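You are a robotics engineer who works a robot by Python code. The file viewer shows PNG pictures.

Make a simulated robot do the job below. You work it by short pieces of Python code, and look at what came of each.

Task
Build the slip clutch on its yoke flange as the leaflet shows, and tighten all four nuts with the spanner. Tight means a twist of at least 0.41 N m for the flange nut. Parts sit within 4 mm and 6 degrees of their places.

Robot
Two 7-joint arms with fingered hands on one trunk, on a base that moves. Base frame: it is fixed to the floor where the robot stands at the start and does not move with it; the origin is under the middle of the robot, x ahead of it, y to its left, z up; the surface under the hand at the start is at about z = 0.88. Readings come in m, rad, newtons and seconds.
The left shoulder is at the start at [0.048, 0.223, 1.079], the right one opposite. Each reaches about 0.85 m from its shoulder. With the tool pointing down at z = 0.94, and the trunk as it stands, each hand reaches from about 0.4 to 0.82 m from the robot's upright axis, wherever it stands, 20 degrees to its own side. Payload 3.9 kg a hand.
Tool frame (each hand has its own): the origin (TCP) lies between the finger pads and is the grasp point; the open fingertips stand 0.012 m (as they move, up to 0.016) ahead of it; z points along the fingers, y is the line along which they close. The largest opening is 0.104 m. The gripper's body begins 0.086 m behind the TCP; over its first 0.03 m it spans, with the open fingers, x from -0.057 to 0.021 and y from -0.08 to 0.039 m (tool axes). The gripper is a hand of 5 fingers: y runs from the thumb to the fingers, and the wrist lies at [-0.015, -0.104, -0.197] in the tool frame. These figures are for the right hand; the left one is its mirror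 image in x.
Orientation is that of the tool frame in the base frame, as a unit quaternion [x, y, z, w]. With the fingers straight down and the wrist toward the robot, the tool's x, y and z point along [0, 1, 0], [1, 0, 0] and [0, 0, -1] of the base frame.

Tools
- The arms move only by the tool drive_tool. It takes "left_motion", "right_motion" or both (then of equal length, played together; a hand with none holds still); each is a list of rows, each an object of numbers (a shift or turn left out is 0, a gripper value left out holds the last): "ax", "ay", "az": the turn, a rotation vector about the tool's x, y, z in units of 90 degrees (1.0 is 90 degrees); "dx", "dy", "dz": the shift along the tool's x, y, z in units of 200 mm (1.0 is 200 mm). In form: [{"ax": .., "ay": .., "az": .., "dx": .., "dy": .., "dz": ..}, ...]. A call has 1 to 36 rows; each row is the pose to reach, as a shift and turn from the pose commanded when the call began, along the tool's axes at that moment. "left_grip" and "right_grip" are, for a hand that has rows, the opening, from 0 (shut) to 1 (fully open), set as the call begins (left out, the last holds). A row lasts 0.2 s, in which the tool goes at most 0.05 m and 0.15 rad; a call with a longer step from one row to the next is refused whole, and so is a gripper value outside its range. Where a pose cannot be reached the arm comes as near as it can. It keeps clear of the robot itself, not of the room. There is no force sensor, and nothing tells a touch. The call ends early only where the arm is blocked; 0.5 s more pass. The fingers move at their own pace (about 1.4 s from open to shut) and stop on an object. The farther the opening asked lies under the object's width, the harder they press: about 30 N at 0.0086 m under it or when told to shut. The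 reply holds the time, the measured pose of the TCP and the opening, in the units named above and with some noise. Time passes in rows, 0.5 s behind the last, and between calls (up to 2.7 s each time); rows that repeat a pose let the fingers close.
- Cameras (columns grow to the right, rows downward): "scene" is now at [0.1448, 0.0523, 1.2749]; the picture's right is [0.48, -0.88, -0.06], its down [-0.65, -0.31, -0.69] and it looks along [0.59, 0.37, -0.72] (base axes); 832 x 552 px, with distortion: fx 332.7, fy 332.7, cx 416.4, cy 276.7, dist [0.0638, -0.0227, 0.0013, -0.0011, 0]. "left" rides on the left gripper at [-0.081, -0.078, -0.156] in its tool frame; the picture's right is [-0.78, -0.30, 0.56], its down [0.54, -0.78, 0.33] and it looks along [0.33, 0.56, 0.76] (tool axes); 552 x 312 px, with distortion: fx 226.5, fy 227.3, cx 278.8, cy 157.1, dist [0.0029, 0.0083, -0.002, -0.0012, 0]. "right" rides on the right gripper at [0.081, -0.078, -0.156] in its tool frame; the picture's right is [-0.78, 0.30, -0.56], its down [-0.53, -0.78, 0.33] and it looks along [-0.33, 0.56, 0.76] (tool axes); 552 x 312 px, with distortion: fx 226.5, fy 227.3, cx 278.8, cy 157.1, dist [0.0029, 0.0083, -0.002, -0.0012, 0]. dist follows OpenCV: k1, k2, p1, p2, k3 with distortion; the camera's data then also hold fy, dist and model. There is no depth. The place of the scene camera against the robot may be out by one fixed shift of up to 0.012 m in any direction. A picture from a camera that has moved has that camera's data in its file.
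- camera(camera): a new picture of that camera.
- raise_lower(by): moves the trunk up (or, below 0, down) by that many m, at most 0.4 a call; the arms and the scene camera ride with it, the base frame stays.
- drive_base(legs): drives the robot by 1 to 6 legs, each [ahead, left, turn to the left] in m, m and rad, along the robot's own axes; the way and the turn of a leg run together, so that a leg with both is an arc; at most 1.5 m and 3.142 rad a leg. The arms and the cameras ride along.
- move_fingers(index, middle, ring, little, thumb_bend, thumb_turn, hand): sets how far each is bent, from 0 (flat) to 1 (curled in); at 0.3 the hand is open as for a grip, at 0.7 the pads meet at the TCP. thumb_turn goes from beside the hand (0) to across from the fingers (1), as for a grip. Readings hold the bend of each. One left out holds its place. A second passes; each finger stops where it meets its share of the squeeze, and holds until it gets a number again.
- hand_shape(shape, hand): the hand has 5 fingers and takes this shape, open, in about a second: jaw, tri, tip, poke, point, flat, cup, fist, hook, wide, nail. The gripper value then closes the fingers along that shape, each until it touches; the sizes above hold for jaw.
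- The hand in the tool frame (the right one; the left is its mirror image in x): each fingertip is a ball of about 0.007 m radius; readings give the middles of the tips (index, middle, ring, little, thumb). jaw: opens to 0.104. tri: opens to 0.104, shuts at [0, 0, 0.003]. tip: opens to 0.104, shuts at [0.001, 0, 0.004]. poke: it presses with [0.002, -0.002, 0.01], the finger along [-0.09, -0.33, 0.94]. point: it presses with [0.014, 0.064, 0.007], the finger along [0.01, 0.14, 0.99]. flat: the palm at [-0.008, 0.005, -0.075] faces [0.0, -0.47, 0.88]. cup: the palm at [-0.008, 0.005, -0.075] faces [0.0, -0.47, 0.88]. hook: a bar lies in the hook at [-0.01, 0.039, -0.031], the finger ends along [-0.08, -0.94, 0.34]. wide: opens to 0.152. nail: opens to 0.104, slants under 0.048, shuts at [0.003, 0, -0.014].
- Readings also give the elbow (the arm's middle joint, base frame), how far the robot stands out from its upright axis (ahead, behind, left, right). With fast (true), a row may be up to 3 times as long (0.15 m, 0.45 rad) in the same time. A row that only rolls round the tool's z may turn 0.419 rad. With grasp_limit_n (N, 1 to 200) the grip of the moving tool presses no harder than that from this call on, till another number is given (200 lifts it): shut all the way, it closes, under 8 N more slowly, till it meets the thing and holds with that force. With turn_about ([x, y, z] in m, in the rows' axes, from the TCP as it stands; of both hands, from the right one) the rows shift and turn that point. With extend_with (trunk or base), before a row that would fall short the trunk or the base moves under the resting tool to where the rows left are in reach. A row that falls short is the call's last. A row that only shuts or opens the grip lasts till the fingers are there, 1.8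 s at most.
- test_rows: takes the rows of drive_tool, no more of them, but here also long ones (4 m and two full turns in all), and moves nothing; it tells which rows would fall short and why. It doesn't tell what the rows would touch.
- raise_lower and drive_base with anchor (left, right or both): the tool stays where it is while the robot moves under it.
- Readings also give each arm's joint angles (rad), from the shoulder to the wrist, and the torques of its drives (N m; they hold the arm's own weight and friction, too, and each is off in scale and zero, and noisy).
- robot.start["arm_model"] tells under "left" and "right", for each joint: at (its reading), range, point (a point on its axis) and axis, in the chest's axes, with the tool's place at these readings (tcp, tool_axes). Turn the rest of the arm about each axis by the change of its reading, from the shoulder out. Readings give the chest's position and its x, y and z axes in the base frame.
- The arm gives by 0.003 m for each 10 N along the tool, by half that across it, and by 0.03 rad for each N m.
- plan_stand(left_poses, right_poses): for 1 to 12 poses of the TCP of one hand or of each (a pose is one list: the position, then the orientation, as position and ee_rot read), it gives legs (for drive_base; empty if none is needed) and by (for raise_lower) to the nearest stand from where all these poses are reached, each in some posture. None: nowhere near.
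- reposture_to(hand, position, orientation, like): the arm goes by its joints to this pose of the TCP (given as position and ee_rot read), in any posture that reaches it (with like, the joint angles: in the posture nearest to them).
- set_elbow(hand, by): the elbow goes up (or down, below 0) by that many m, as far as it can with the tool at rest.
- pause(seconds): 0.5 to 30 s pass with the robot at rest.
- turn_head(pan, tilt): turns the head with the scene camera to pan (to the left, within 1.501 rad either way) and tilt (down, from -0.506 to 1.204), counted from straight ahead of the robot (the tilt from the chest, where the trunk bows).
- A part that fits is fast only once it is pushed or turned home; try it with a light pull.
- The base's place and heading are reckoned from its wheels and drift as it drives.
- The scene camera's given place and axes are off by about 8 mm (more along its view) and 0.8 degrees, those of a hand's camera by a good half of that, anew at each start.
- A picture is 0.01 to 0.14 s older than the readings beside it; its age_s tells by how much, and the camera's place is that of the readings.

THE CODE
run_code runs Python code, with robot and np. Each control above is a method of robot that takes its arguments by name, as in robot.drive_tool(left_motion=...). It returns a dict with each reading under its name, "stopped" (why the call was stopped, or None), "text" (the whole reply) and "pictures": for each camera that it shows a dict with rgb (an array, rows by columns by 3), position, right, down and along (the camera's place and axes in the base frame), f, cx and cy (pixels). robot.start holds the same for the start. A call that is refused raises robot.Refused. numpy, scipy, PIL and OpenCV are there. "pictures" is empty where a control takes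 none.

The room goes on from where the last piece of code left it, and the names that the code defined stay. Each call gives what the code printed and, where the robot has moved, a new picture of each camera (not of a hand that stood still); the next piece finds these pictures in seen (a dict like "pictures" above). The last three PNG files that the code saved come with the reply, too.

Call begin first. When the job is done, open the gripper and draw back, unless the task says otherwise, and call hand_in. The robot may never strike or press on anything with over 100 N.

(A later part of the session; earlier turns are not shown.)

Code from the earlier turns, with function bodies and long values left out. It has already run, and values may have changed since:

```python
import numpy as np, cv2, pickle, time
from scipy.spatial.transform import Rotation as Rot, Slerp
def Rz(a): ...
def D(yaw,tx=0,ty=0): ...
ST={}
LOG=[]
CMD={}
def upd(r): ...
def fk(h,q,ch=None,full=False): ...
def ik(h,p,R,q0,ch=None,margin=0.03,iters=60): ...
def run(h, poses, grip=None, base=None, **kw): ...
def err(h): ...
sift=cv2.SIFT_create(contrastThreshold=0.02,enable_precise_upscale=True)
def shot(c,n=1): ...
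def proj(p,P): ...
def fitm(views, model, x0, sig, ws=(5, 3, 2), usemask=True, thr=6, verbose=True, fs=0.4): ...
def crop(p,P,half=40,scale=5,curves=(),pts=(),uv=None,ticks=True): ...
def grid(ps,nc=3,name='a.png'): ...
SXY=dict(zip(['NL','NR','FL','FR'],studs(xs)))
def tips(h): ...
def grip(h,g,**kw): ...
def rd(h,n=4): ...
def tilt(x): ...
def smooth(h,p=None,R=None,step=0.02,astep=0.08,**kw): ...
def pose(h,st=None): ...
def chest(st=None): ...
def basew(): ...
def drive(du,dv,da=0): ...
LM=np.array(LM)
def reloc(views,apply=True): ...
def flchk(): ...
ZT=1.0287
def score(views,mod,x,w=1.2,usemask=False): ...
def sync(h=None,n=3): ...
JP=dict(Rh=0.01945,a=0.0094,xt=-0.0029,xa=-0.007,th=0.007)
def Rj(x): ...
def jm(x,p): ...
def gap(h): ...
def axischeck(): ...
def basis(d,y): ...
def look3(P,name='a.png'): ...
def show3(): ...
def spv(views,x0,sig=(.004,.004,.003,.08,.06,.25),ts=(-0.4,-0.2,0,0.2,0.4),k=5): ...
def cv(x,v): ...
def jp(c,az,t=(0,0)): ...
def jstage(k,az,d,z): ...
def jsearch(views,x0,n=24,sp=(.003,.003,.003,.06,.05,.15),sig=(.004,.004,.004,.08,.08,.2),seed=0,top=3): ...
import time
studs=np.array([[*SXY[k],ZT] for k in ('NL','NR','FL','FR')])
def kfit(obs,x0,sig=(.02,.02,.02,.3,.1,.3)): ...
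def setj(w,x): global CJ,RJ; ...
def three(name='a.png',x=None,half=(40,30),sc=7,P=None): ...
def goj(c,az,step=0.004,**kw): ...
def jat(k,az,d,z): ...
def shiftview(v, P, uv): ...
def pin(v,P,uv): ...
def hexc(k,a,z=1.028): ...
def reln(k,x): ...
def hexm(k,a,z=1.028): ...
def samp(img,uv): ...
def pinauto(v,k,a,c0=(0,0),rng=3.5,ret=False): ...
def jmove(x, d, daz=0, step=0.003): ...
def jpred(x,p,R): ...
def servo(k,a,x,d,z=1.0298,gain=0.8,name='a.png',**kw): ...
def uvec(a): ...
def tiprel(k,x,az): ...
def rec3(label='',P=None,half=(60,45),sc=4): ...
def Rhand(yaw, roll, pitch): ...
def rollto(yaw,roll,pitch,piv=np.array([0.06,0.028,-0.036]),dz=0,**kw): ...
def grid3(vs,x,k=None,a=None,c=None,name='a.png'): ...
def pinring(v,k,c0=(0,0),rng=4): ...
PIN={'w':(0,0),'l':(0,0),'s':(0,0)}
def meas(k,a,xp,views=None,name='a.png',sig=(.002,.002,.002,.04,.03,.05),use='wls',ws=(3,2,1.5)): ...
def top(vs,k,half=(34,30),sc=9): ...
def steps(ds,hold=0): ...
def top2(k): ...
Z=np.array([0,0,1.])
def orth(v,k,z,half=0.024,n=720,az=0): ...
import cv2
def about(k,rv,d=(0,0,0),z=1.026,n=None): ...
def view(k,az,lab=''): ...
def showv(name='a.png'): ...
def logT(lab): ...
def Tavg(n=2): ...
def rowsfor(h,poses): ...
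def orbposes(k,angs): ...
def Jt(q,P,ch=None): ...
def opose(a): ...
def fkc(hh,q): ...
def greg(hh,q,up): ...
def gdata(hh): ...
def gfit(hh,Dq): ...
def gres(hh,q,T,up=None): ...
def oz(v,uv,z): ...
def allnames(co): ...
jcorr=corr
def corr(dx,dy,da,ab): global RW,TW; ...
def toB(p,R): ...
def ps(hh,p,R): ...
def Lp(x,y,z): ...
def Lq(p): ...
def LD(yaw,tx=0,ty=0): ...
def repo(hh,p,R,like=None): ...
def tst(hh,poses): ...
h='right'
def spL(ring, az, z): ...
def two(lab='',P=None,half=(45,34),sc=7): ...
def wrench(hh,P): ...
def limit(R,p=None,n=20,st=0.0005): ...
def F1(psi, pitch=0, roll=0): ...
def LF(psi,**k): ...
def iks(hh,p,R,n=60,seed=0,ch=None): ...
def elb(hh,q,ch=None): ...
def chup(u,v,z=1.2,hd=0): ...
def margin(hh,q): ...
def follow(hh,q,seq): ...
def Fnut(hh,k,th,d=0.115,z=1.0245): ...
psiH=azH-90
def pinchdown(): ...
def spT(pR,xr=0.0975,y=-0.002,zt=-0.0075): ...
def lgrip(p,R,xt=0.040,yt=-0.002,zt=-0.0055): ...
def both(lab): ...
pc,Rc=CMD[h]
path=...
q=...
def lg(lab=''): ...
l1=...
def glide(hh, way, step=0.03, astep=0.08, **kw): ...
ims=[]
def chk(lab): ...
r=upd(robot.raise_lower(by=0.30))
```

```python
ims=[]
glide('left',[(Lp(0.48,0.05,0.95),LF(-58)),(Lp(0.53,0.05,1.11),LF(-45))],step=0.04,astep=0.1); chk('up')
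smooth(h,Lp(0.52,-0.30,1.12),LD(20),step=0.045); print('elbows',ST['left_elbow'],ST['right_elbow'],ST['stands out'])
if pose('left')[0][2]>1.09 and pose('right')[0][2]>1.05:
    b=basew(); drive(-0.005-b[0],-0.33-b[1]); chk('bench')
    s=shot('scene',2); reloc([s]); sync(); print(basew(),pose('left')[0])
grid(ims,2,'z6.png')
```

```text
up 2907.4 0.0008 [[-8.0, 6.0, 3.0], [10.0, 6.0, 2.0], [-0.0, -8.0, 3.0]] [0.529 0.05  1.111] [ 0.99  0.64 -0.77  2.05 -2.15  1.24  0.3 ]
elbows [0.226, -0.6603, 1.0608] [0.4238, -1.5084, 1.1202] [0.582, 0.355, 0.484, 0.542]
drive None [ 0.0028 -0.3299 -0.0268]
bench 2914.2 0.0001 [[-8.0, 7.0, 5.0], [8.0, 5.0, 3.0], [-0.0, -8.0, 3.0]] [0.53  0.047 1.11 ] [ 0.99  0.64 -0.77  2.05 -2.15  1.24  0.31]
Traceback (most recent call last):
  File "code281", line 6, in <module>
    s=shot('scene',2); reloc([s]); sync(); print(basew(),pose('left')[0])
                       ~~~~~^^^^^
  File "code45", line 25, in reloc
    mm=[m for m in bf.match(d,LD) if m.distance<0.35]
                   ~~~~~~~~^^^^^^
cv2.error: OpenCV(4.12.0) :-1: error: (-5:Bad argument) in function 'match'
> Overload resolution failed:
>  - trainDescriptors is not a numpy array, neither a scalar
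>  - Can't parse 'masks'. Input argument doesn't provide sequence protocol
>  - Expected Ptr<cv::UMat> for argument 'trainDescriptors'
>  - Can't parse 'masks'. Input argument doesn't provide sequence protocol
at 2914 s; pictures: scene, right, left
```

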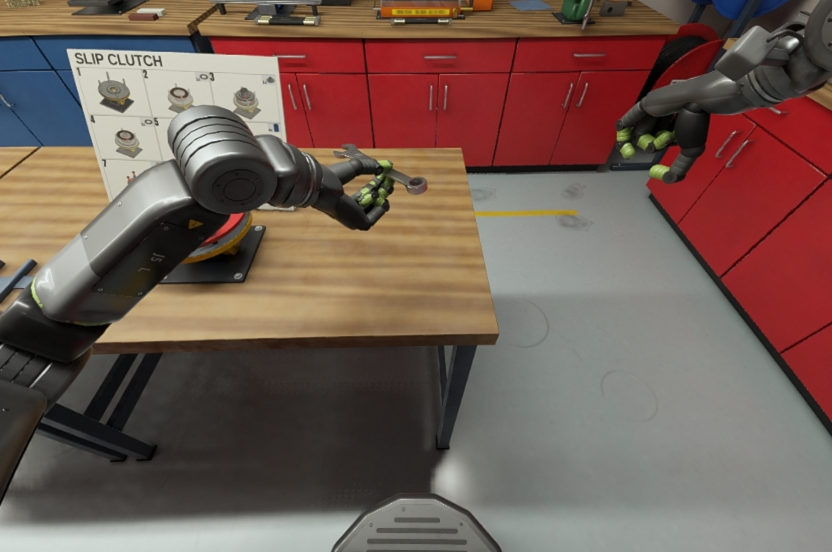

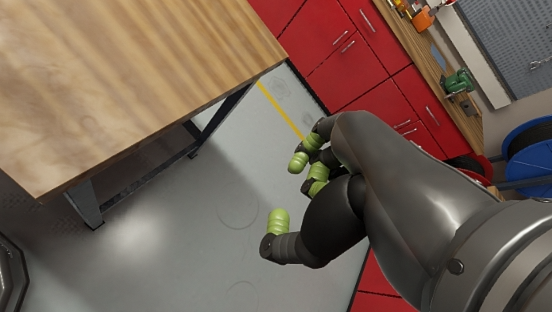

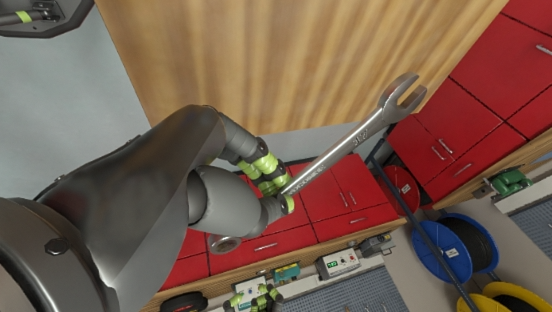

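```python
LDf=LD
print(LM.shape,LM[:,2].min().round(2),LM[:,2].max().round(2))
LM0=LM.copy(); L1=[];L2=[]
refs=[v for v in LOG if v['name']=='scene' and v['id']<1050]; refs=refs[::max(1,len(refs)//25)]+[v for v in LOG if v['id'] in(1043,1049)]
for v in refs:
    g=cv2.cvtColor(v['rgb'],cv2.COLOR_RGB2GRAY); kp,d=sift.detectAndCompute(g,None); d=np.sqrt(d/d.sum(1,keepdims=True)).astype(np.float32)
    K=np.array([k.pt for k in kp]); U=proj(v,LM0); ok=((LM0-v['position'])@np.array(v['along']))>0.1
    dist=np.linalg.norm(K[:,None]-U[None],axis=2); dist[:,~ok]=99; j=dist.argmin(1); m=dist.min(1)<0.6
    L1.append(LM0[j[m]]); L2.append(d[m])
LM=np.concatenate(L1); LD=np.concatenate(L2); print(len(refs),LM.shape)
s=shot('scene',2); w=shot('right',2); x=reloc([s],apply=False)
grid([crop(s,np.array([0.59,0.0,0.9]),(110,70),5,pts=list(studs)+[np.array([0.384,-0.48,0.88])])],1,'z6.png')
```

```text
(3215, 3) -0.02 1.25
28 (4518, 3)
reloc mm [-6.8109 10.8106] deg 0.5369040625665028 [115] 0.2388265513754675
at 2914 s; pictures: z6.png
```

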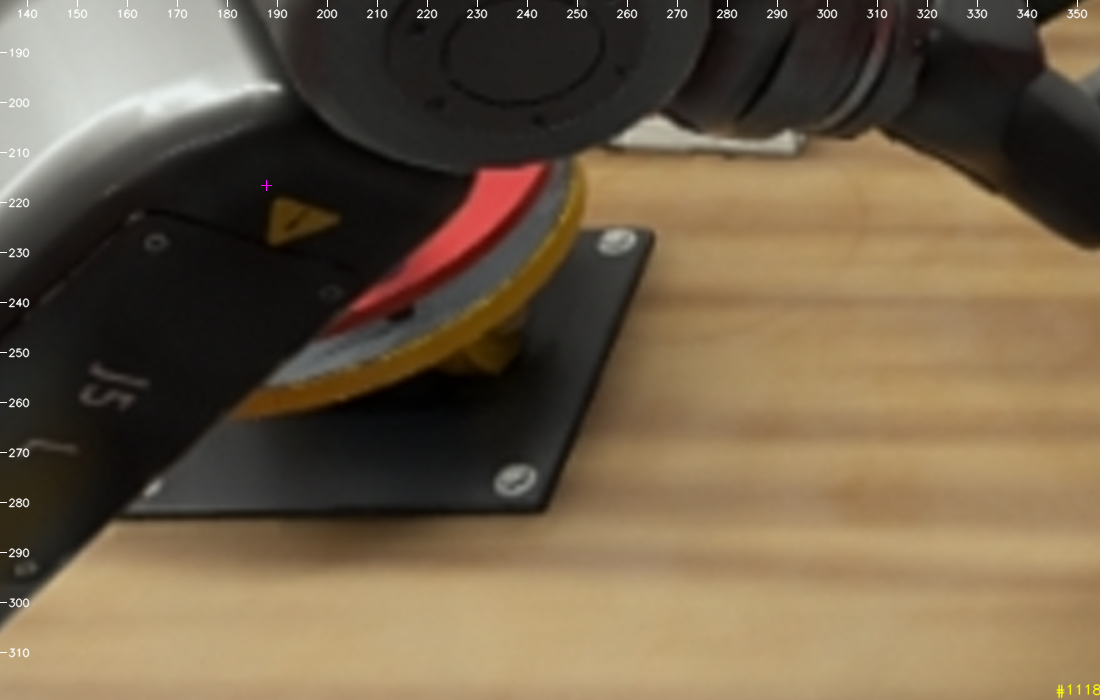

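```python
reloc([s]); sync(); print(basew(),chest()[0])
def Cam(hh,k,yaw,z=1.09):
    R=D(yaw); o=R@np.array([0.081 if hh=='right' else -0.081,-0.078,0]); return np.r_[SXY[k]-o[:2],z],R
qL=np.array(ST['left_joint angles']); qR=np.array(ST['right_joint angles'])
t0=time.time(); res=[]
for u in (-0.05,0.03,0.1,0.15):
    for v in (-0.35,-0.25,-0.15,-0.05):
        ch=chup(u,v); row=[]
        for k,ths in (('NR',(-52,-75,-100)),('FR',(-60,-90,-125))):
            a=follow('left',qL,[(*Fnut('left',k,t),ch) for t in ths[::-1]]); 
            m=[x[0] if x[1]<0.002 else -1 for x in a[::-1]]
            mr=[(lambda r:(round(margin('right',r[0]),2) if r[1]<0.002 else -1))(ik('right',*Cam('right',k,y),np.array([1.5,0.8,-1.4,1.2,1.3,-1.2,0.5]),ch)) for y in (20,45,70)]
            row.append((k,[float(x) for x in m],[float(x) for x in mr]))
        print(u,v,row)
print(time.time()-t0)
```

```text
reloc mm [-6.8109 10.8106] deg 0.5369040625665028 [115] 0.2388265513754675
[-0.0002 -0.3246 -0.0174] [-0.0228 -0.3274  1.2049]
-0.05 -0.35 [('NR', [0.03, 0.05, 0.33], [-1.0, -1.0, -1.0]), ('FR', [0.04, 0.19, 0.95], [-1.0, -1.0, -1.0])]
-0.05 -0.25 [('NR', [0.03, 0.03, 0.12], [-1.0, -1.0, -1.0]), ('FR', [0.09, 0.03, 0.78], [-1.0, -1.0, -1.0])]
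-0.05 -0.15 [('NR', [0.03, 0.05, 0.03], [-1.0, -1.0, -1.0]), ('FR', [0.04, 0.06, 0.54], [-1.0, -1.0, -1.0])]
-0.05 -0.05 [('NR', [-1.0, 0.07, 0.03], [0.34, -1.0, -1.0]), ('FR', [-1.0, 0.03, 0.36], [-1.0, -1.0, -1.0])]
0.03 -0.35 [('NR', [0.07, 0.03, 0.18], [-1.0, -1.0, -1.0]), ('FR', [0.04, 0.15, 0.63], [-1.0, -1.0, -1.0])]
0.03 -0.25 [('NR', [0.03, 0.04, 0.06], [-1.0, -1.0, -1.0]), ('FR', [0.1, 0.03, 0.51], [-1.0, -1.0, -1.0])]
0.03 -0.15 [('NR', [0.07, 0.08, 0.03], [0.29, 0.05, -1.0]), ('FR', [0.04, 0.03, 0.44], [-1.0, -1.0, -1.0])]
0.03 -0.05 [('NR', [0.03, 0.03, 0.04], [0.59, 0.45, 0.2]), ('FR', [0.03, 0.08, 0.25], [-1.0, -1.0, -1.0])]
0.1 -0.35 [('NR', [0.08, 0.03, -1.0], [-1.0, -1.0, -1.0]), ('FR', [0.04, 0.12, 0.38], [-1.0, -1.0, -1.0])]
0.1 -0.25 [('NR', [0.05, 0.05, -1.0], [0.06, -1.0, -1.0]), ('FR', [0.04, 0.03, 0.26], [-1.0, -1.0, -1.0])]
0.1 -0.15 [('NR', [0.06, 0.04, 0.04], [0.41, 0.3, 0.1]), ('FR', [0.03, 0.03, 0.25], [0.13, -1.0, -1.0])]
0.1 -0.05 [('NR', [0.04, 0.04, 0.07], [0.65, 0.6, 0.46]), ('FR', [0.05, 0.08, 0.15], [0.49, 0.27, -1.0])]
0.15 -0.35 [('NR', [0.04, -1.0, -1.0], [-1.0, -1.0, -1.0]), ('FR', [0.05, 0.11, 0.23], [-1.0, -1.0, -1.0])]
0.15 -0.25 [('NR', [0.03, 0.07, -1.0], [0.13, 0.03, -1.0]), ('FR', [0.08, 0.03, 0.09], [-1.0, -1.0, -1.0])]
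0.15 -0.15 [('NR', [0.04, 0.03, -1.0], [0.45, 0.37, 0.23]), ('FR', [0.04, 0.06, 0.08], [0.31, 0.11, -1.0])]
0.15 -0.05 [('NR', [0.04, 0.04, 0.03], [0.58, 0.67, 0.54]), ('FR', [0.05, 0.07, 0.08], [0.61, 0.48, 0.26])]
6.057575225830078
at 2914 s; pictures: none, as the robot has not moved
```

```python
ims=[]
print(tst('left',[(Lp(0.54,0.03,1.13),LF(-25)),(Lp(0.54,0.0,1.13),LF(0))]))
glide('left',[(Lp(0.54,0.03,1.13),LF(-25)),(Lp(0.54,0.0,1.13),LF(0))]); chk('psi0'); print(ST['left_elbow'])
smooth(h,Lp(0.50,-0.28,1.16),LDf(30),step=0.04)
b=basew(); drive(0.115-b[0],-0.10-b[1]); s=shot('scene',2); reloc([s]); sync(); chk('there'); print(basew(),pose('left')[0],elb('left',ST['left_joint angles']),elb('right',ST['right_joint angles']))
grid(ims,2,'z6.png')
```

```text
every row is in reach
left fingertips at the last pose, as now bent (base frame): [[0.612, -0.169, 1.124], [0.615, -0.185, 1.126], [0.553, -0.218, 1.136], [0.551, -0.231, 1.137], [0.612, -0.176, 1.139]]
psi0 2918.6 0.0003 [[-12.0, 5.0, 3.0], [9.0, 7.0, 3.0], [1.0, -8.0, 3.0]] [0.539 0.    1.13 ] [ 1.35  0.22 -1.22  1.9  -2.68  1.82  1.31]
[0.3425, 0.0328, 1.1314]
drive None [ 0.1154 -0.1008 -0.0164]
reloc mm [-3.3223 -1.6303] deg -0.006014425420002349 [161] 0.18970219332473448
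there 2923.0 0.0004 [[-8.0, 7.0, 3.0], [9.0, 5.0, 2.0], [0.0, -8.0, 4.0]] [0.54  0.004 1.131] [ 1.35  0.22 -1.22  1.9  -2.68  1.82  1.31]
[ 0.1121 -0.1023 -0.0165] [ 0.6517 -0.1073  1.1305] [0.453  0.1636 1.1323] [ 0.3482 -0.5632  1.1356]
at 2923 s; pictures: scene, right, left, z6.png
```

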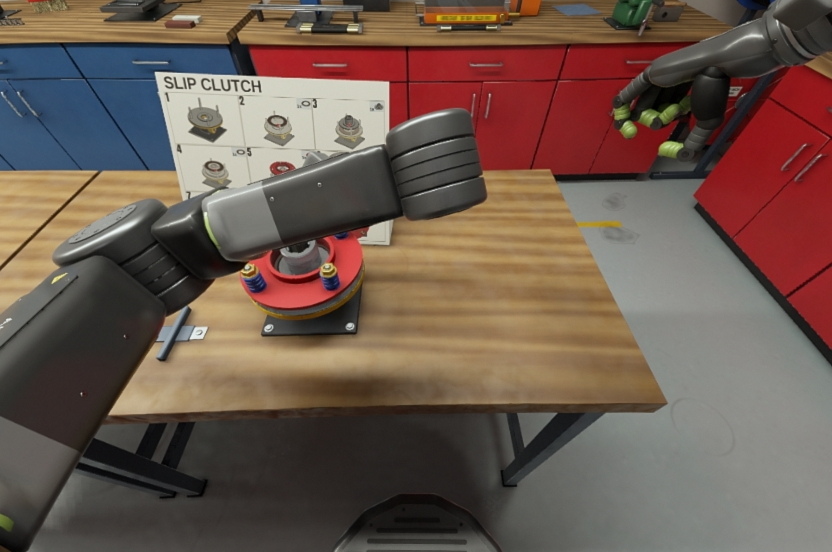

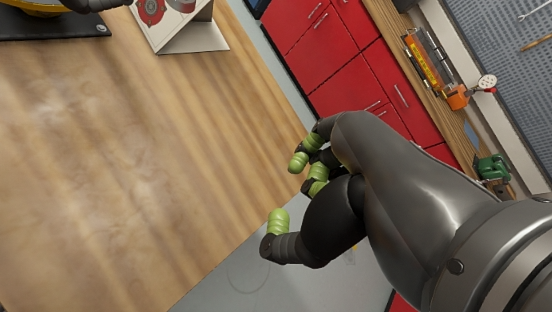

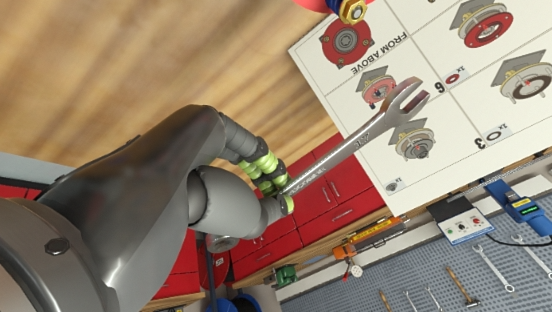

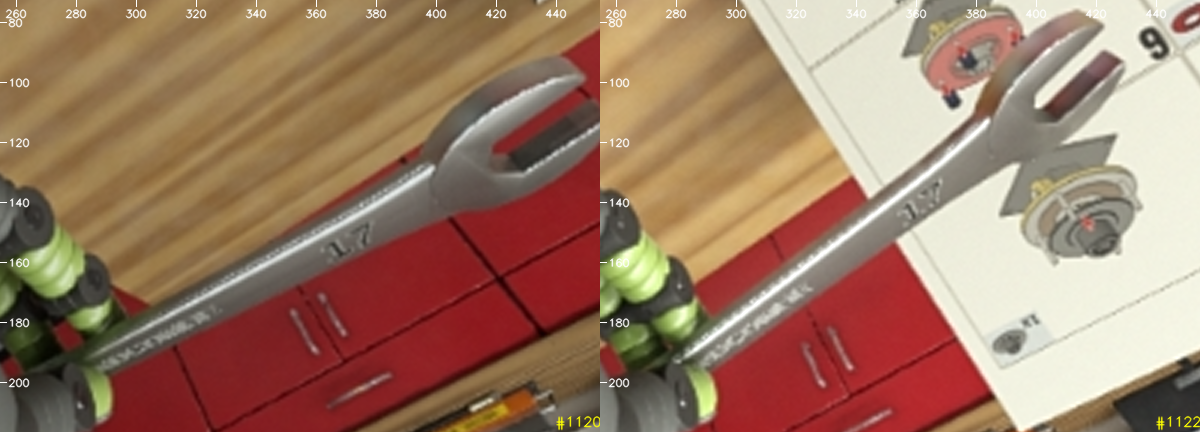

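```python
pF,RF=Fnut('left','FR',-67,z=1.075)
print(tst('left',[(pF+[0,-0.01,0.02],RF),(pF,RF)]))
glide('left',[(pF+[0,-0.01,0.03],RF),(pF,RF)],step=0.02); print(err('left'),elb('left',ST['left_joint angles']))
pC,RC=Cam('right','FR',35,z=1.13); print(pC); print(tst('right',[(pC+[0,-0.15,0.04],RC),(pC,RC)]))
```

```text
every row is in reach
left fingertips at the last pose, as now bent (base frame): [[0.69, 0.117, 1.068], [0.7, 0.104, 1.07], [0.658, 0.049, 1.08], [0.662, 0.037, 1.081], [0.695, 0.111, 1.083]]
(array([-0.8204,  0.8435, -0.9   ]), array([0.    , 0.    , 0.1691])) [0.4646 0.1235 1.1927]
[0.7574 0.0024 1.13  ]
every row is in reach
right fingertips at the last pose, as now bent (base frame): [[0.746, 0.228, 1.143], [0.736, 0.199, 1.177], [0.747, 0.186, 1.185], [0.754, 0.178, 1.192], [0.715, 0.189, 1.144]]
at 2926 s; pictures: scene, left
```

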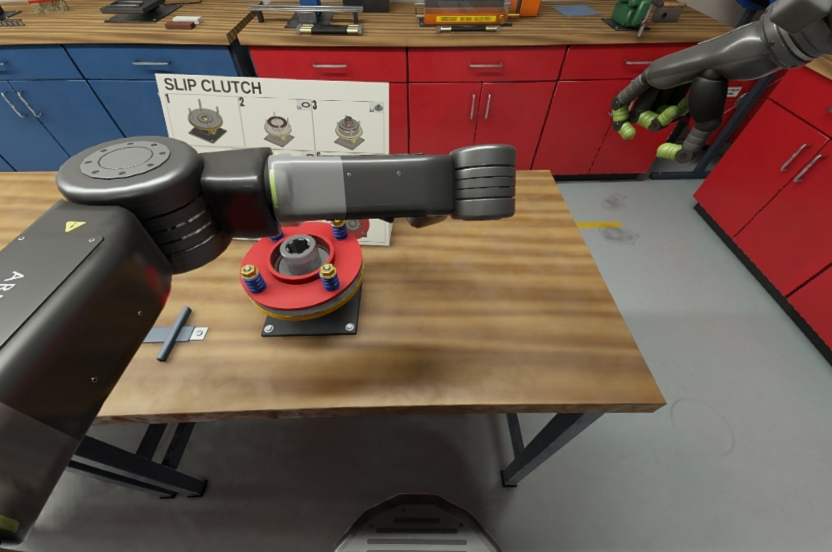

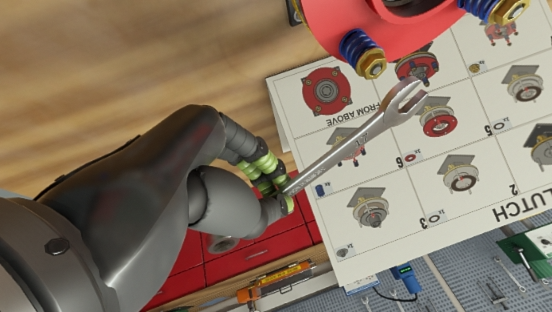

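```python
glide('right',[(pC+[0,-0.2,0.06],RC),(pC,RC)],step=0.04); print(err('right'),elb('right',ST['right_joint angles']))
ims=[]; ser=[]
for i in range(8):
    upd(robot.pause(seconds=0.7)); w=shot('right',1); l1=shot('left',1); ser.append((w,l1)); print(ST['t'],(tips('left')[[0,1,4]]*1e3).round(0).tolist())
    ims.append([crop(w,np.r_[SXY['FR'],1.06],(40,40),3),crop(l1,None,(40,40),3,uv=(412,105))])
showv('z6.png')
```

```text
(array([0.5792, 2.6038, 2.6   ]), array([-0.1056, -0.3468, -0.1379])) [ 0.4437 -0.2438  1.2507]
2930.9 [[-9.0, 6.0, 3.0], [8.0, 5.0, 3.0], [0.0, -8.0, 4.0]]
2931.6 [[-9.0, 6.0, 3.0], [8.0, 5.0, 3.0], [0.0, -8.0, 4.0]]
2932.3 [[-10.0, 6.0, 3.0], [9.0, 4.0, 4.0], [0.0, -8.0, 4.0]]
2933.0 [[-10.0, 6.0, 3.0], [9.0, 4.0, 4.0], [0.0, -8.0, 4.0]]
2933.7 [[-10.0, 6.0, 3.0], [9.0, 4.0, 4.0], [0.0, -8.0, 4.0]]
2934.4 [[-10.0, 6.0, 3.0], [9.0, 4.0, 4.0], [-1.0, -8.0, 3.0]]
2935.1 [[-10.0, 6.0, 3.0], [9.0, 4.0, 4.0], [-1.0, -8.0, 3.0]]
2935.8 [[-10.0, 6.0, 3.0], [9.0, 4.0, 4.0], [-1.0, -8.0, 3.0]]
at 2936 s; pictures: scene, right, left, z6.png
```

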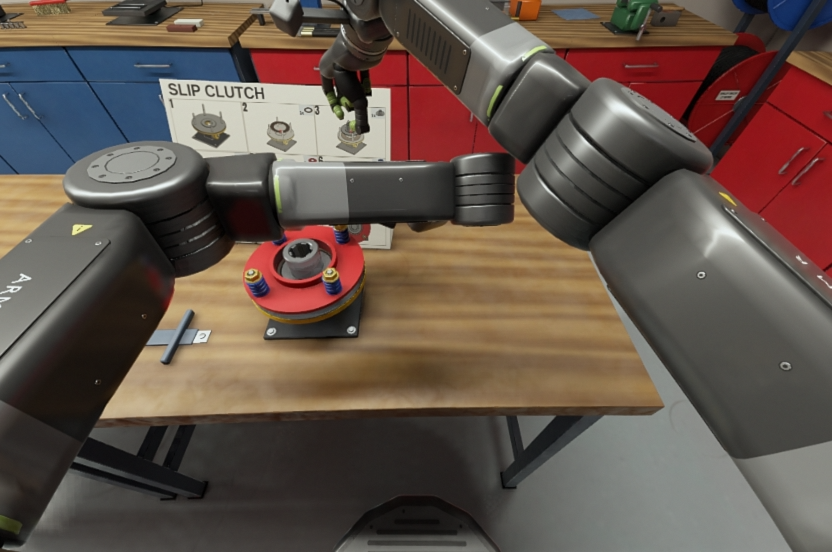

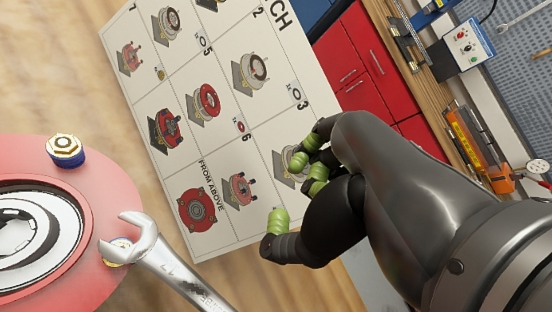

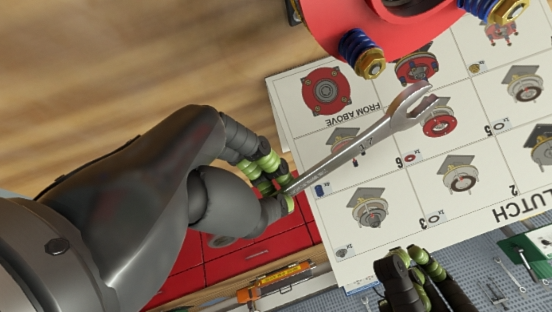

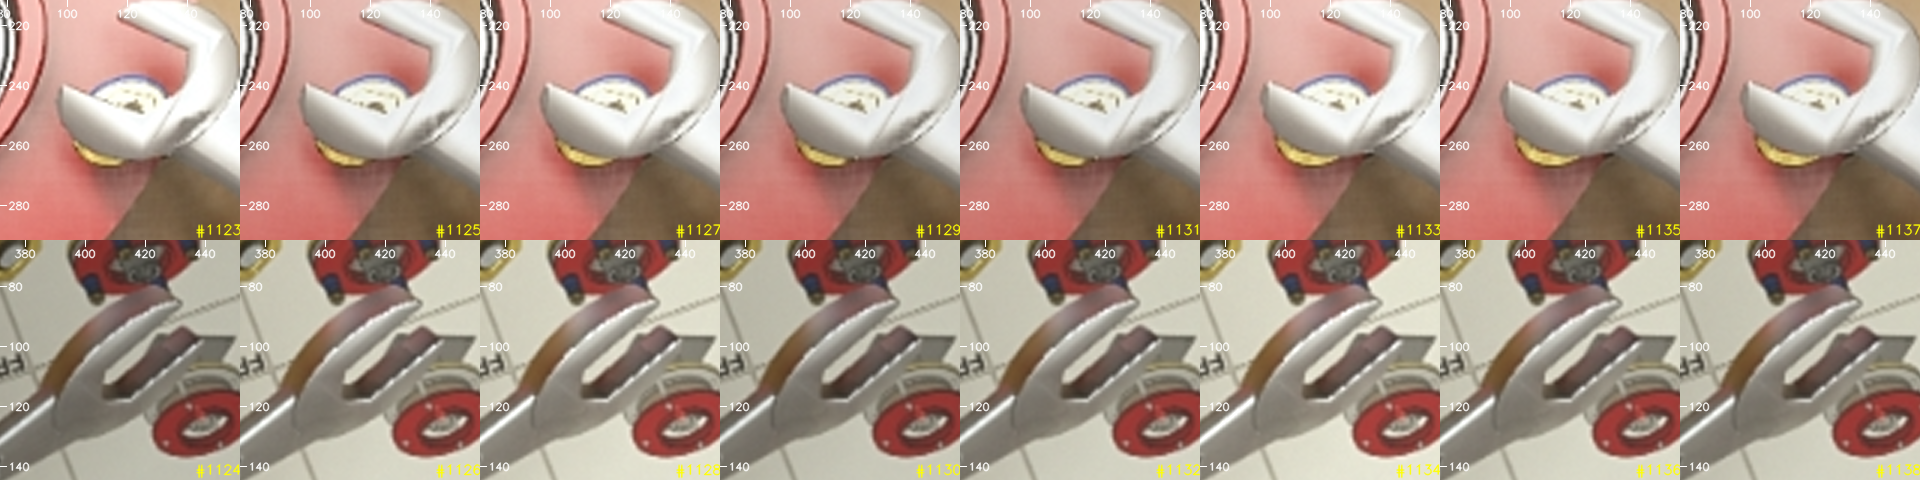

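```python
h='left'; oh='right'; JP['a']=0.009; JP['Rh']=0.0192
w,l1=ser[-1]; ov=pinring(w,'FL',rng=5); ow=pinauto(l1,'FR',42,rng=4); print(ov['pin'],ow['pin'])
obs=[(ov,(17,-9,0),(119,213)),(ov,(17,9,0),(99,240)),(ov,(-2.9,-9,0),(141,228)),(ov,(-7,0,0),(138,241)),(ov,(-2.9,9,0),(125,250)),(ow,(17,9,0),(431,85)),(ow,(17,-9,0),(439,97)),(ow,(-2.9,9,0),(406,113))]
x=kfit(obs,np.array([0.65,0.025,1.068,1.32,0,0]),sig=(.02,.02,.02,.3,.2,.2))
x=fitm([ov,ow],jm,x,(.0015,.0015,.0015,.04,.06,.06),ws=(2.5,1.5),usemask=False,verbose=False); print(x.round(4),score([ov,ow],jm,x)); setj(ow,x); reln('FR',x)
def g2(vs,x,k=None,a=None,name='z6.png'):
    ex=[hexc(k,a)] if k else []; c=x[:3] if k is None else (x[:3]+np.r_[SXY[k],1.028])/2
    grid([crop(v,c,(48,38),6,curves=cv(x,v)+ex) for v in vs]+[crop(v,c,(48,38),6) for v in vs],2,name)
g2([ov,ow],x,'FR',42)
```

```text
[ 2.25 -0.25] [ 0.25 -3.75]
[ 0.6561  0.0304  1.0728  1.2293 -0.1636 -0.2322] [-1.6  3.2  0.5 -1.2  0.8 -0.6  1.  -0.2  0.6  0.3 -0.1  0.3 -0.3  1.1  1.7 -2.3]
[ 0.6555  0.0315  1.0706  1.2201 -0.0489 -0.0924] 69.43759893878088
CJ [-116.3    4.8   10.1] n [-0.08  -0.995 -0.067] az-yaw 253.4
nut top in jaw frame (mm) [  2.   13.4 -42. ] az 122.0 tilt [-2.8 -5.3]
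at 2936 s; pictures: z6.png
```

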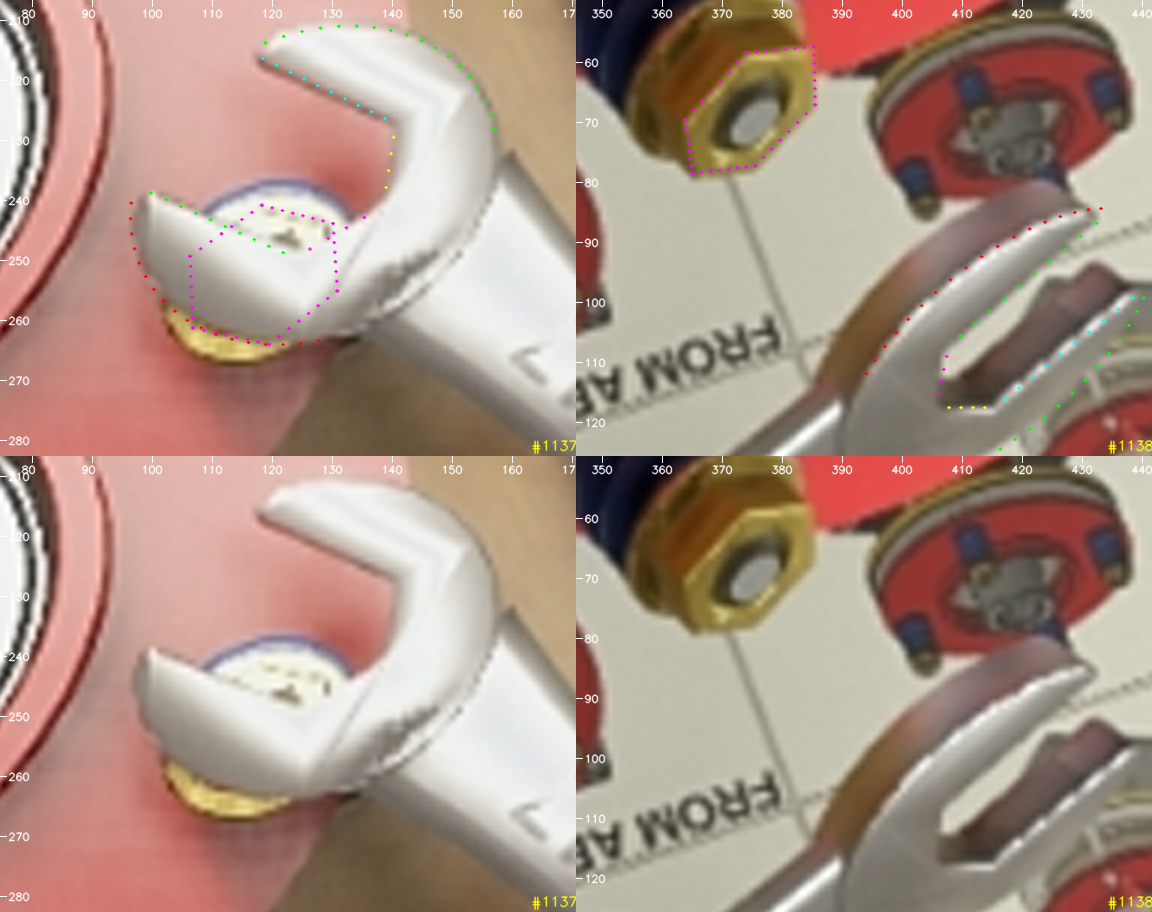

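```python
def meas2(k,a,xp,name='z6.png',sig=(.002,.002,.003,.04,.05,.05),pinw=None,ws=(3.5,2,1.5)):
    ov=pinring(shot(oh,2),k,PIN['l'],rng=4); ow=shot(h,2)
    ow=pinauto(ow,k,a,rng=4) if pinw is None else pin(ow,np.r_[SXY[k],ZT],proj(ow,np.r_[SXY[k],ZT][None])[0]+pinw)
    x=fitm([ov,ow],jm,np.array(xp),sig,ws=ws,usemask=False,verbose=False); az=x[3]*100
    print('pins',ov['pin'],ow.get('pin'),'sc %.0f'%score([ov,ow],jm,x),'roll %.1f nose-down %.1f'%(np.degrees(x[4:6]@uvec(az)[:2]),np.degrees(x[4:6]@uvec(az+90)[:2]))); reln(k,x)
    c=np.r_[SXY[k],1.03]
    grid([orth(ov,k,1.028,n=560,az=az0),crop(ov,c,(35,35),8,curves=cv(x,ov)),crop(ow,c,(40,35),8,curves=cv(x,ow)+[hexc(k,a)])],3,name)
    return x,(ov,ow)
az0=132; k='FR'
pc,Rc=CMD[h]; dR=tilt(0.03*uvec(az0+90)[:2])@Rz(az0)@Rj(x).T; tgt=jat(k,az0,0.0035,1.05); pn=tgt+dR@(pose(h)[0]-x[:3]); print(tst(h,[(pn,dR@Rc)]))
xp=jcorr(x,tgt,az0,step=0.008,t=0.03*uvec(az0+90)[:2]); print(err(h))
smooth('right',pC-[0,0,0.03],RC,step=0.015)
xp=jmove(xp,[0,0,-0.008]); PIN['l']=(2,0)
x,vs=meas2(k,42,xp)
```

```text
every row is in reach
left fingertips at the last pose, as now bent (base frame): [[0.699, 0.121, 1.044], [0.713, 0.109, 1.044], [0.681, 0.047, 1.057], [0.687, 0.036, 1.058], [0.707, 0.116, 1.057]]
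(array([ 1.609 ,  0.065 , -1.3843]), array([-0.3259,  0.013 , -0.0113]))
pins [0.25 0.25] [ 0.75 -1.5 ] sc 46 roll -0.5 nose-down -11.2
nut top in jaw frame (mm) [  2.1   0.6 -10.6] az 138.4 tilt [7.8 8. ]
at 2942 s; pictures: scene, right, left, z6.png
```

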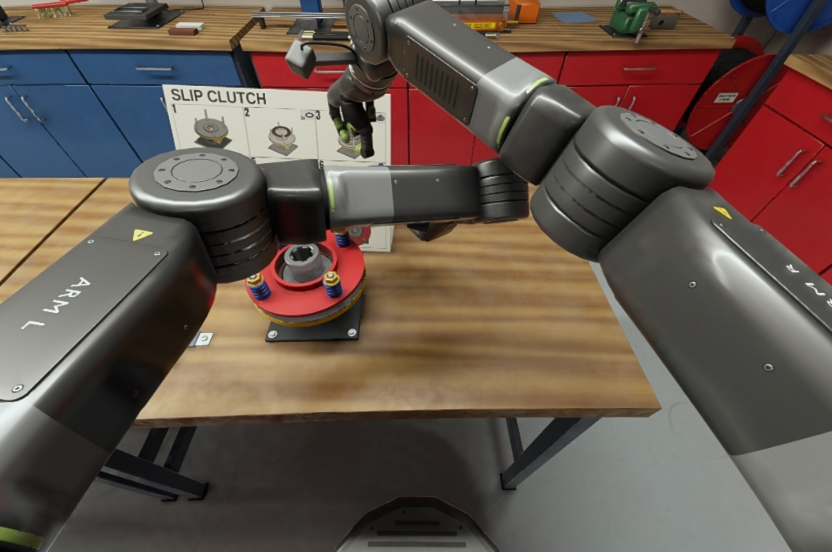

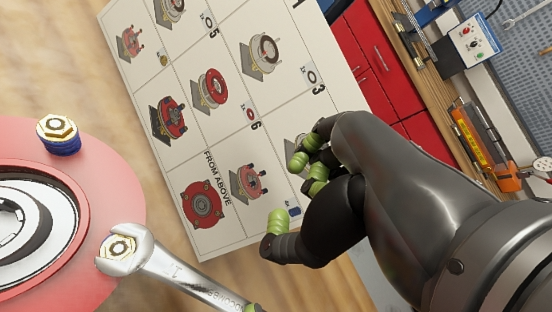

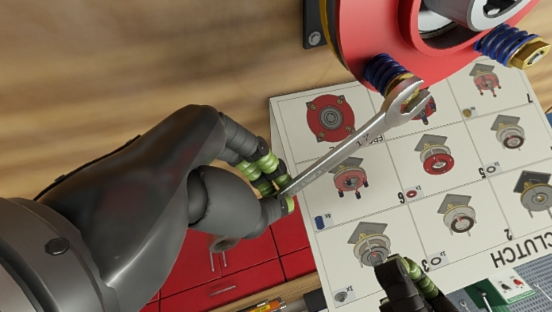

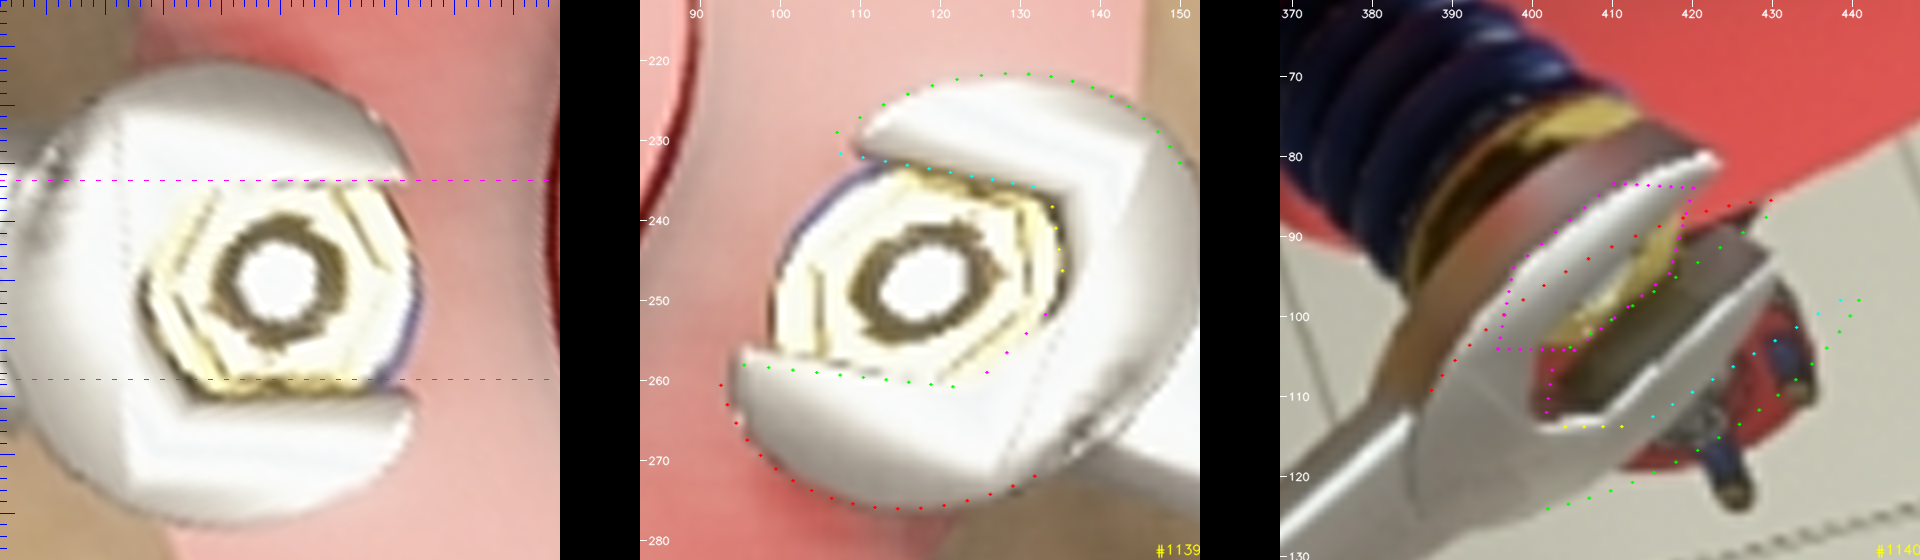

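```python
def twist(k,hh=None):
    hh=hh or h; q=np.array(ST[hh+'_joint angles']); p,R=pose(hh); Pt,Rt,pts_,axs=fk(hh,q,None,True)
    dT=gres(hh,q,ST[hh+'_joint torques']); sg=np.array([.45,.45,.25,.25,.08,.1,.04]); r=np.r_[p[:2]-SXY[k],0]
    J=np.c_[np.array([np.cross(a,p-x_) for a,x_ in zip(axs,pts_)]),np.array(axs)]
    Aw=np.r_[J/sg[:,None],np.diag([0.1,0.1,0.1,1/0.1,1/0.1,1/0.12])]; xw=np.linalg.lstsq(Aw,np.r_[dT/sg,np.zeros(6)],rcond=None)[0]
    t=np.array([r[1],-r[0],0])/np.linalg.norm(r)
    return np.array([xw[:3]@t,xw[:3]@r/np.linalg.norm(r),xw[2],-xw[5],-(np.cross(r,xw[:3])[2]+xw[5])])
def view(k,az,lab=''):
    w=shot(h,1); ov=pinring(shot(oh,2),k,PIN['l']); print(lab,'err',err(h)[0].round(1),'Ft,Fr,Fz,Mz,twist',twist(k).round(2),(tips(h)[[0,1,4]]*1e3).round(0).astype(int).tolist())
    ims.append([orth(ov,k,1.028,n=480,az=az),crop(w,np.r_[SXY[k],1.028],(30,24),8),crop(w,pose(h)[0],(30,18),8)]); return w,ov
def showv(name='z6.png'): grid([im[j] for j in range(len(ims[0])) for im in ims],len(ims),name)
ims=[]; az0=136; PIN['l']=(0,0)
about(k,[0,0,3],d=0.0009*uvec(az0+90)); view(k,az0)
steps([-0.003*Z]); view(k,az0)
steps([-0.003*Z]); view(k,az0)
showv()
```

```text
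err [2.3 0.3 1.5] Ft,Fr,Fz,Mz,twist [ 0.73 -0.13  2.5  -0.01  0.08] [[-8, 6, 3], [9, 4, 3], [0, -8, 3]]
 err [ 0.4 -0.4 -0.8] Ft,Fr,Fz,Mz,twist [-0.74  2.37  2.28  0.03 -0.06] [[-8, 6, 3], [9, 4, 3], [0, -8, 3]]
 err [ 1.4 -0.8 -0.6] Ft,Fr,Fz,Mz,twist [-0.07  0.83  2.26 -0.04 -0.05] [[-8, 6, 3], [9, 4, 3], [0, -8, 3]]
at 2944 s; pictures: scene, left, z6.png
```

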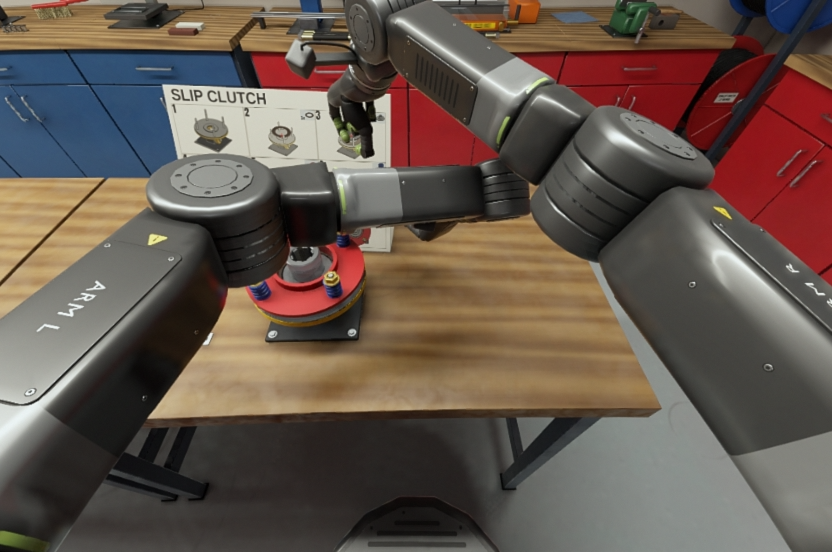

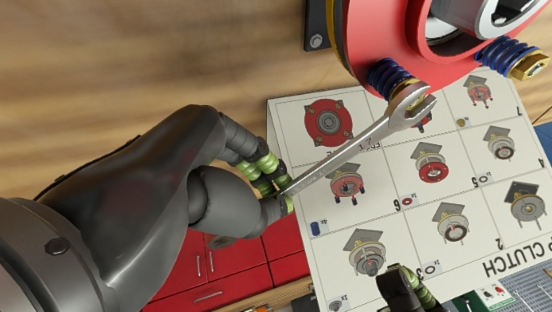

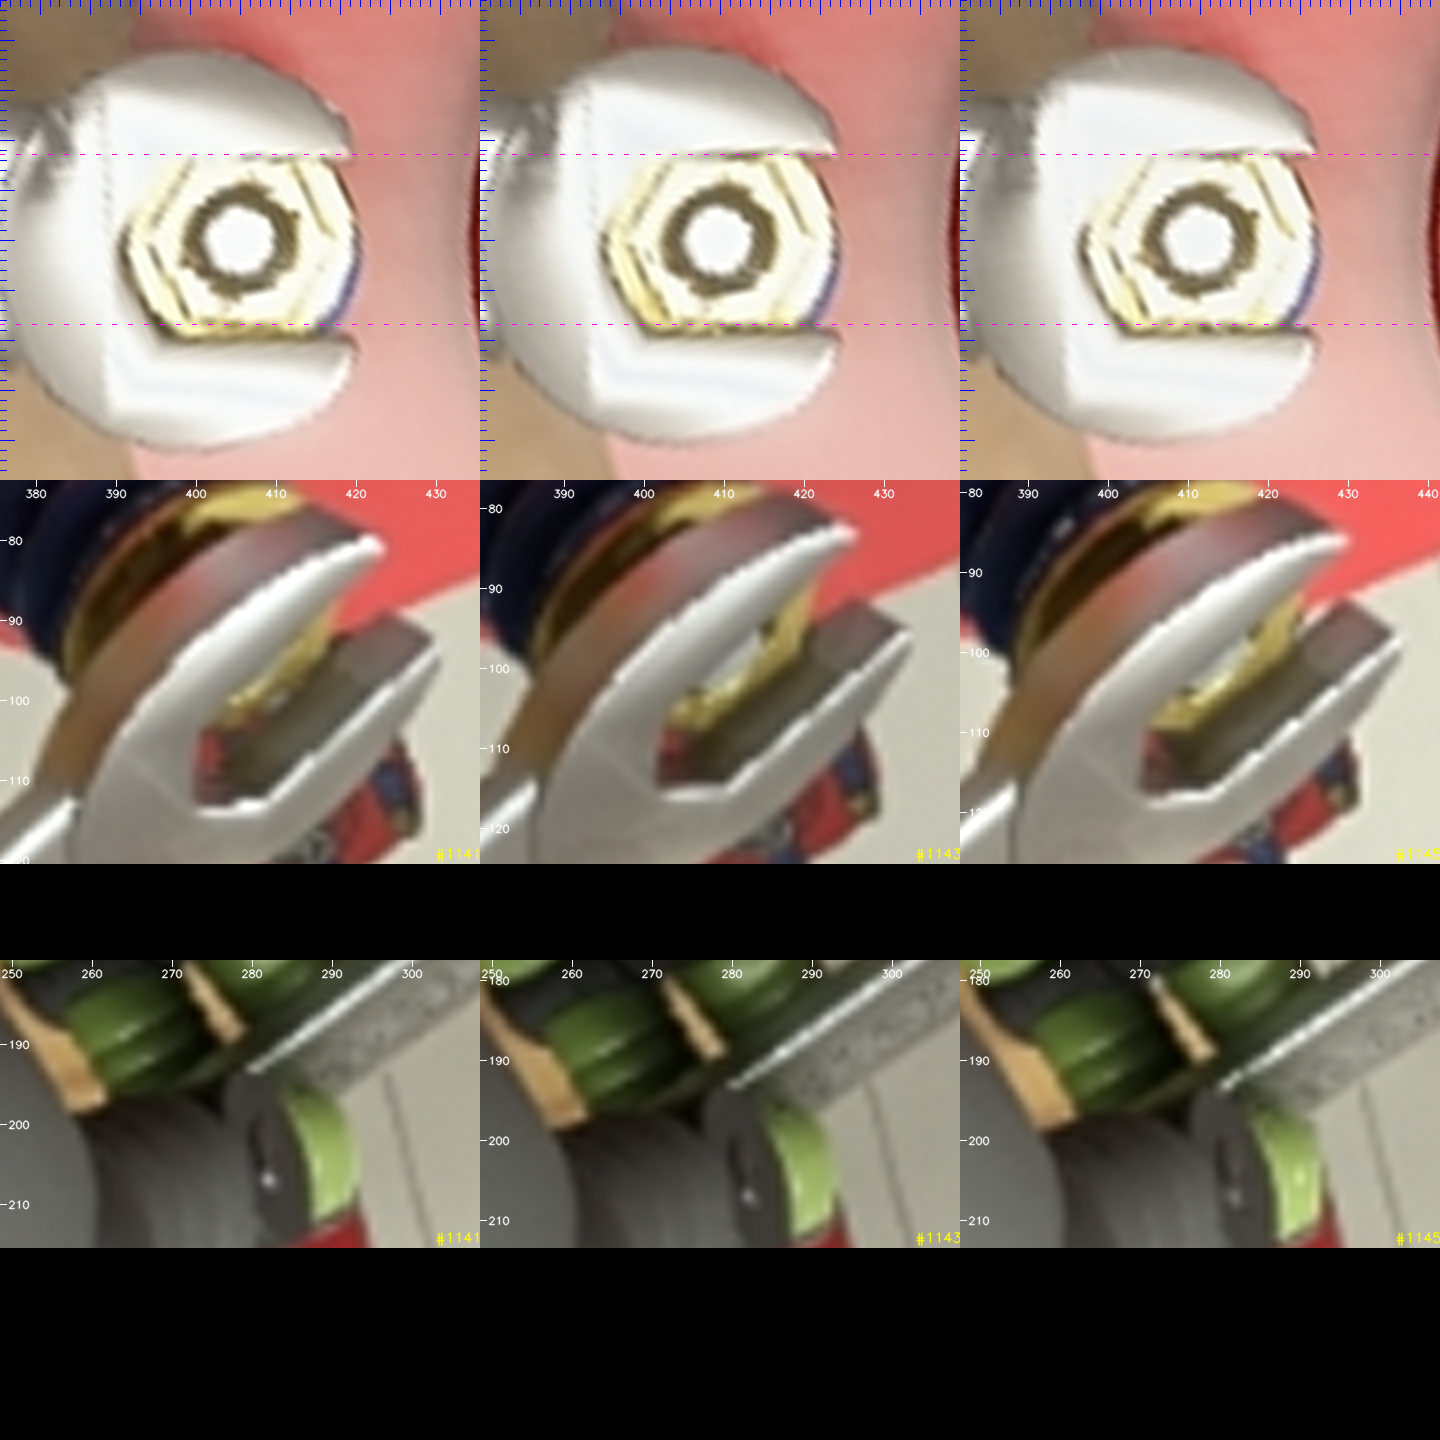

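```python
ims=[]
steps([0.0015*uvec(az0+90)]); view(k,az0)
steps([0.0015*uvec(az0+90)]); view(k,az0)
steps([-0.002*Z]); view(k,az0)
showv()
```

```text
err [ 2.3  0.2 -0.2] Ft,Fr,Fz,Mz,twist [-0.78  0.96  1.99 -0.03 -0.13] [[-8, 6, 3], [9, 4, 3], [0, -8, 3]]
 err [ 1.3  0.1 -1.2] Ft,Fr,Fz,Mz,twist [ 0.42  0.13  3.06 -0.02  0.03] [[-8, 6, 3], [9, 4, 3], [0, -8, 3]]
 err [2.4 1.  1. ] Ft,Fr,Fz,Mz,twist [ 0.22 -0.23  2.54 -0.01  0.01] [[-8, 6, 3], [9, 4, 3], [0, -8, 3]]
at 2946 s; pictures: scene, z6.png
```

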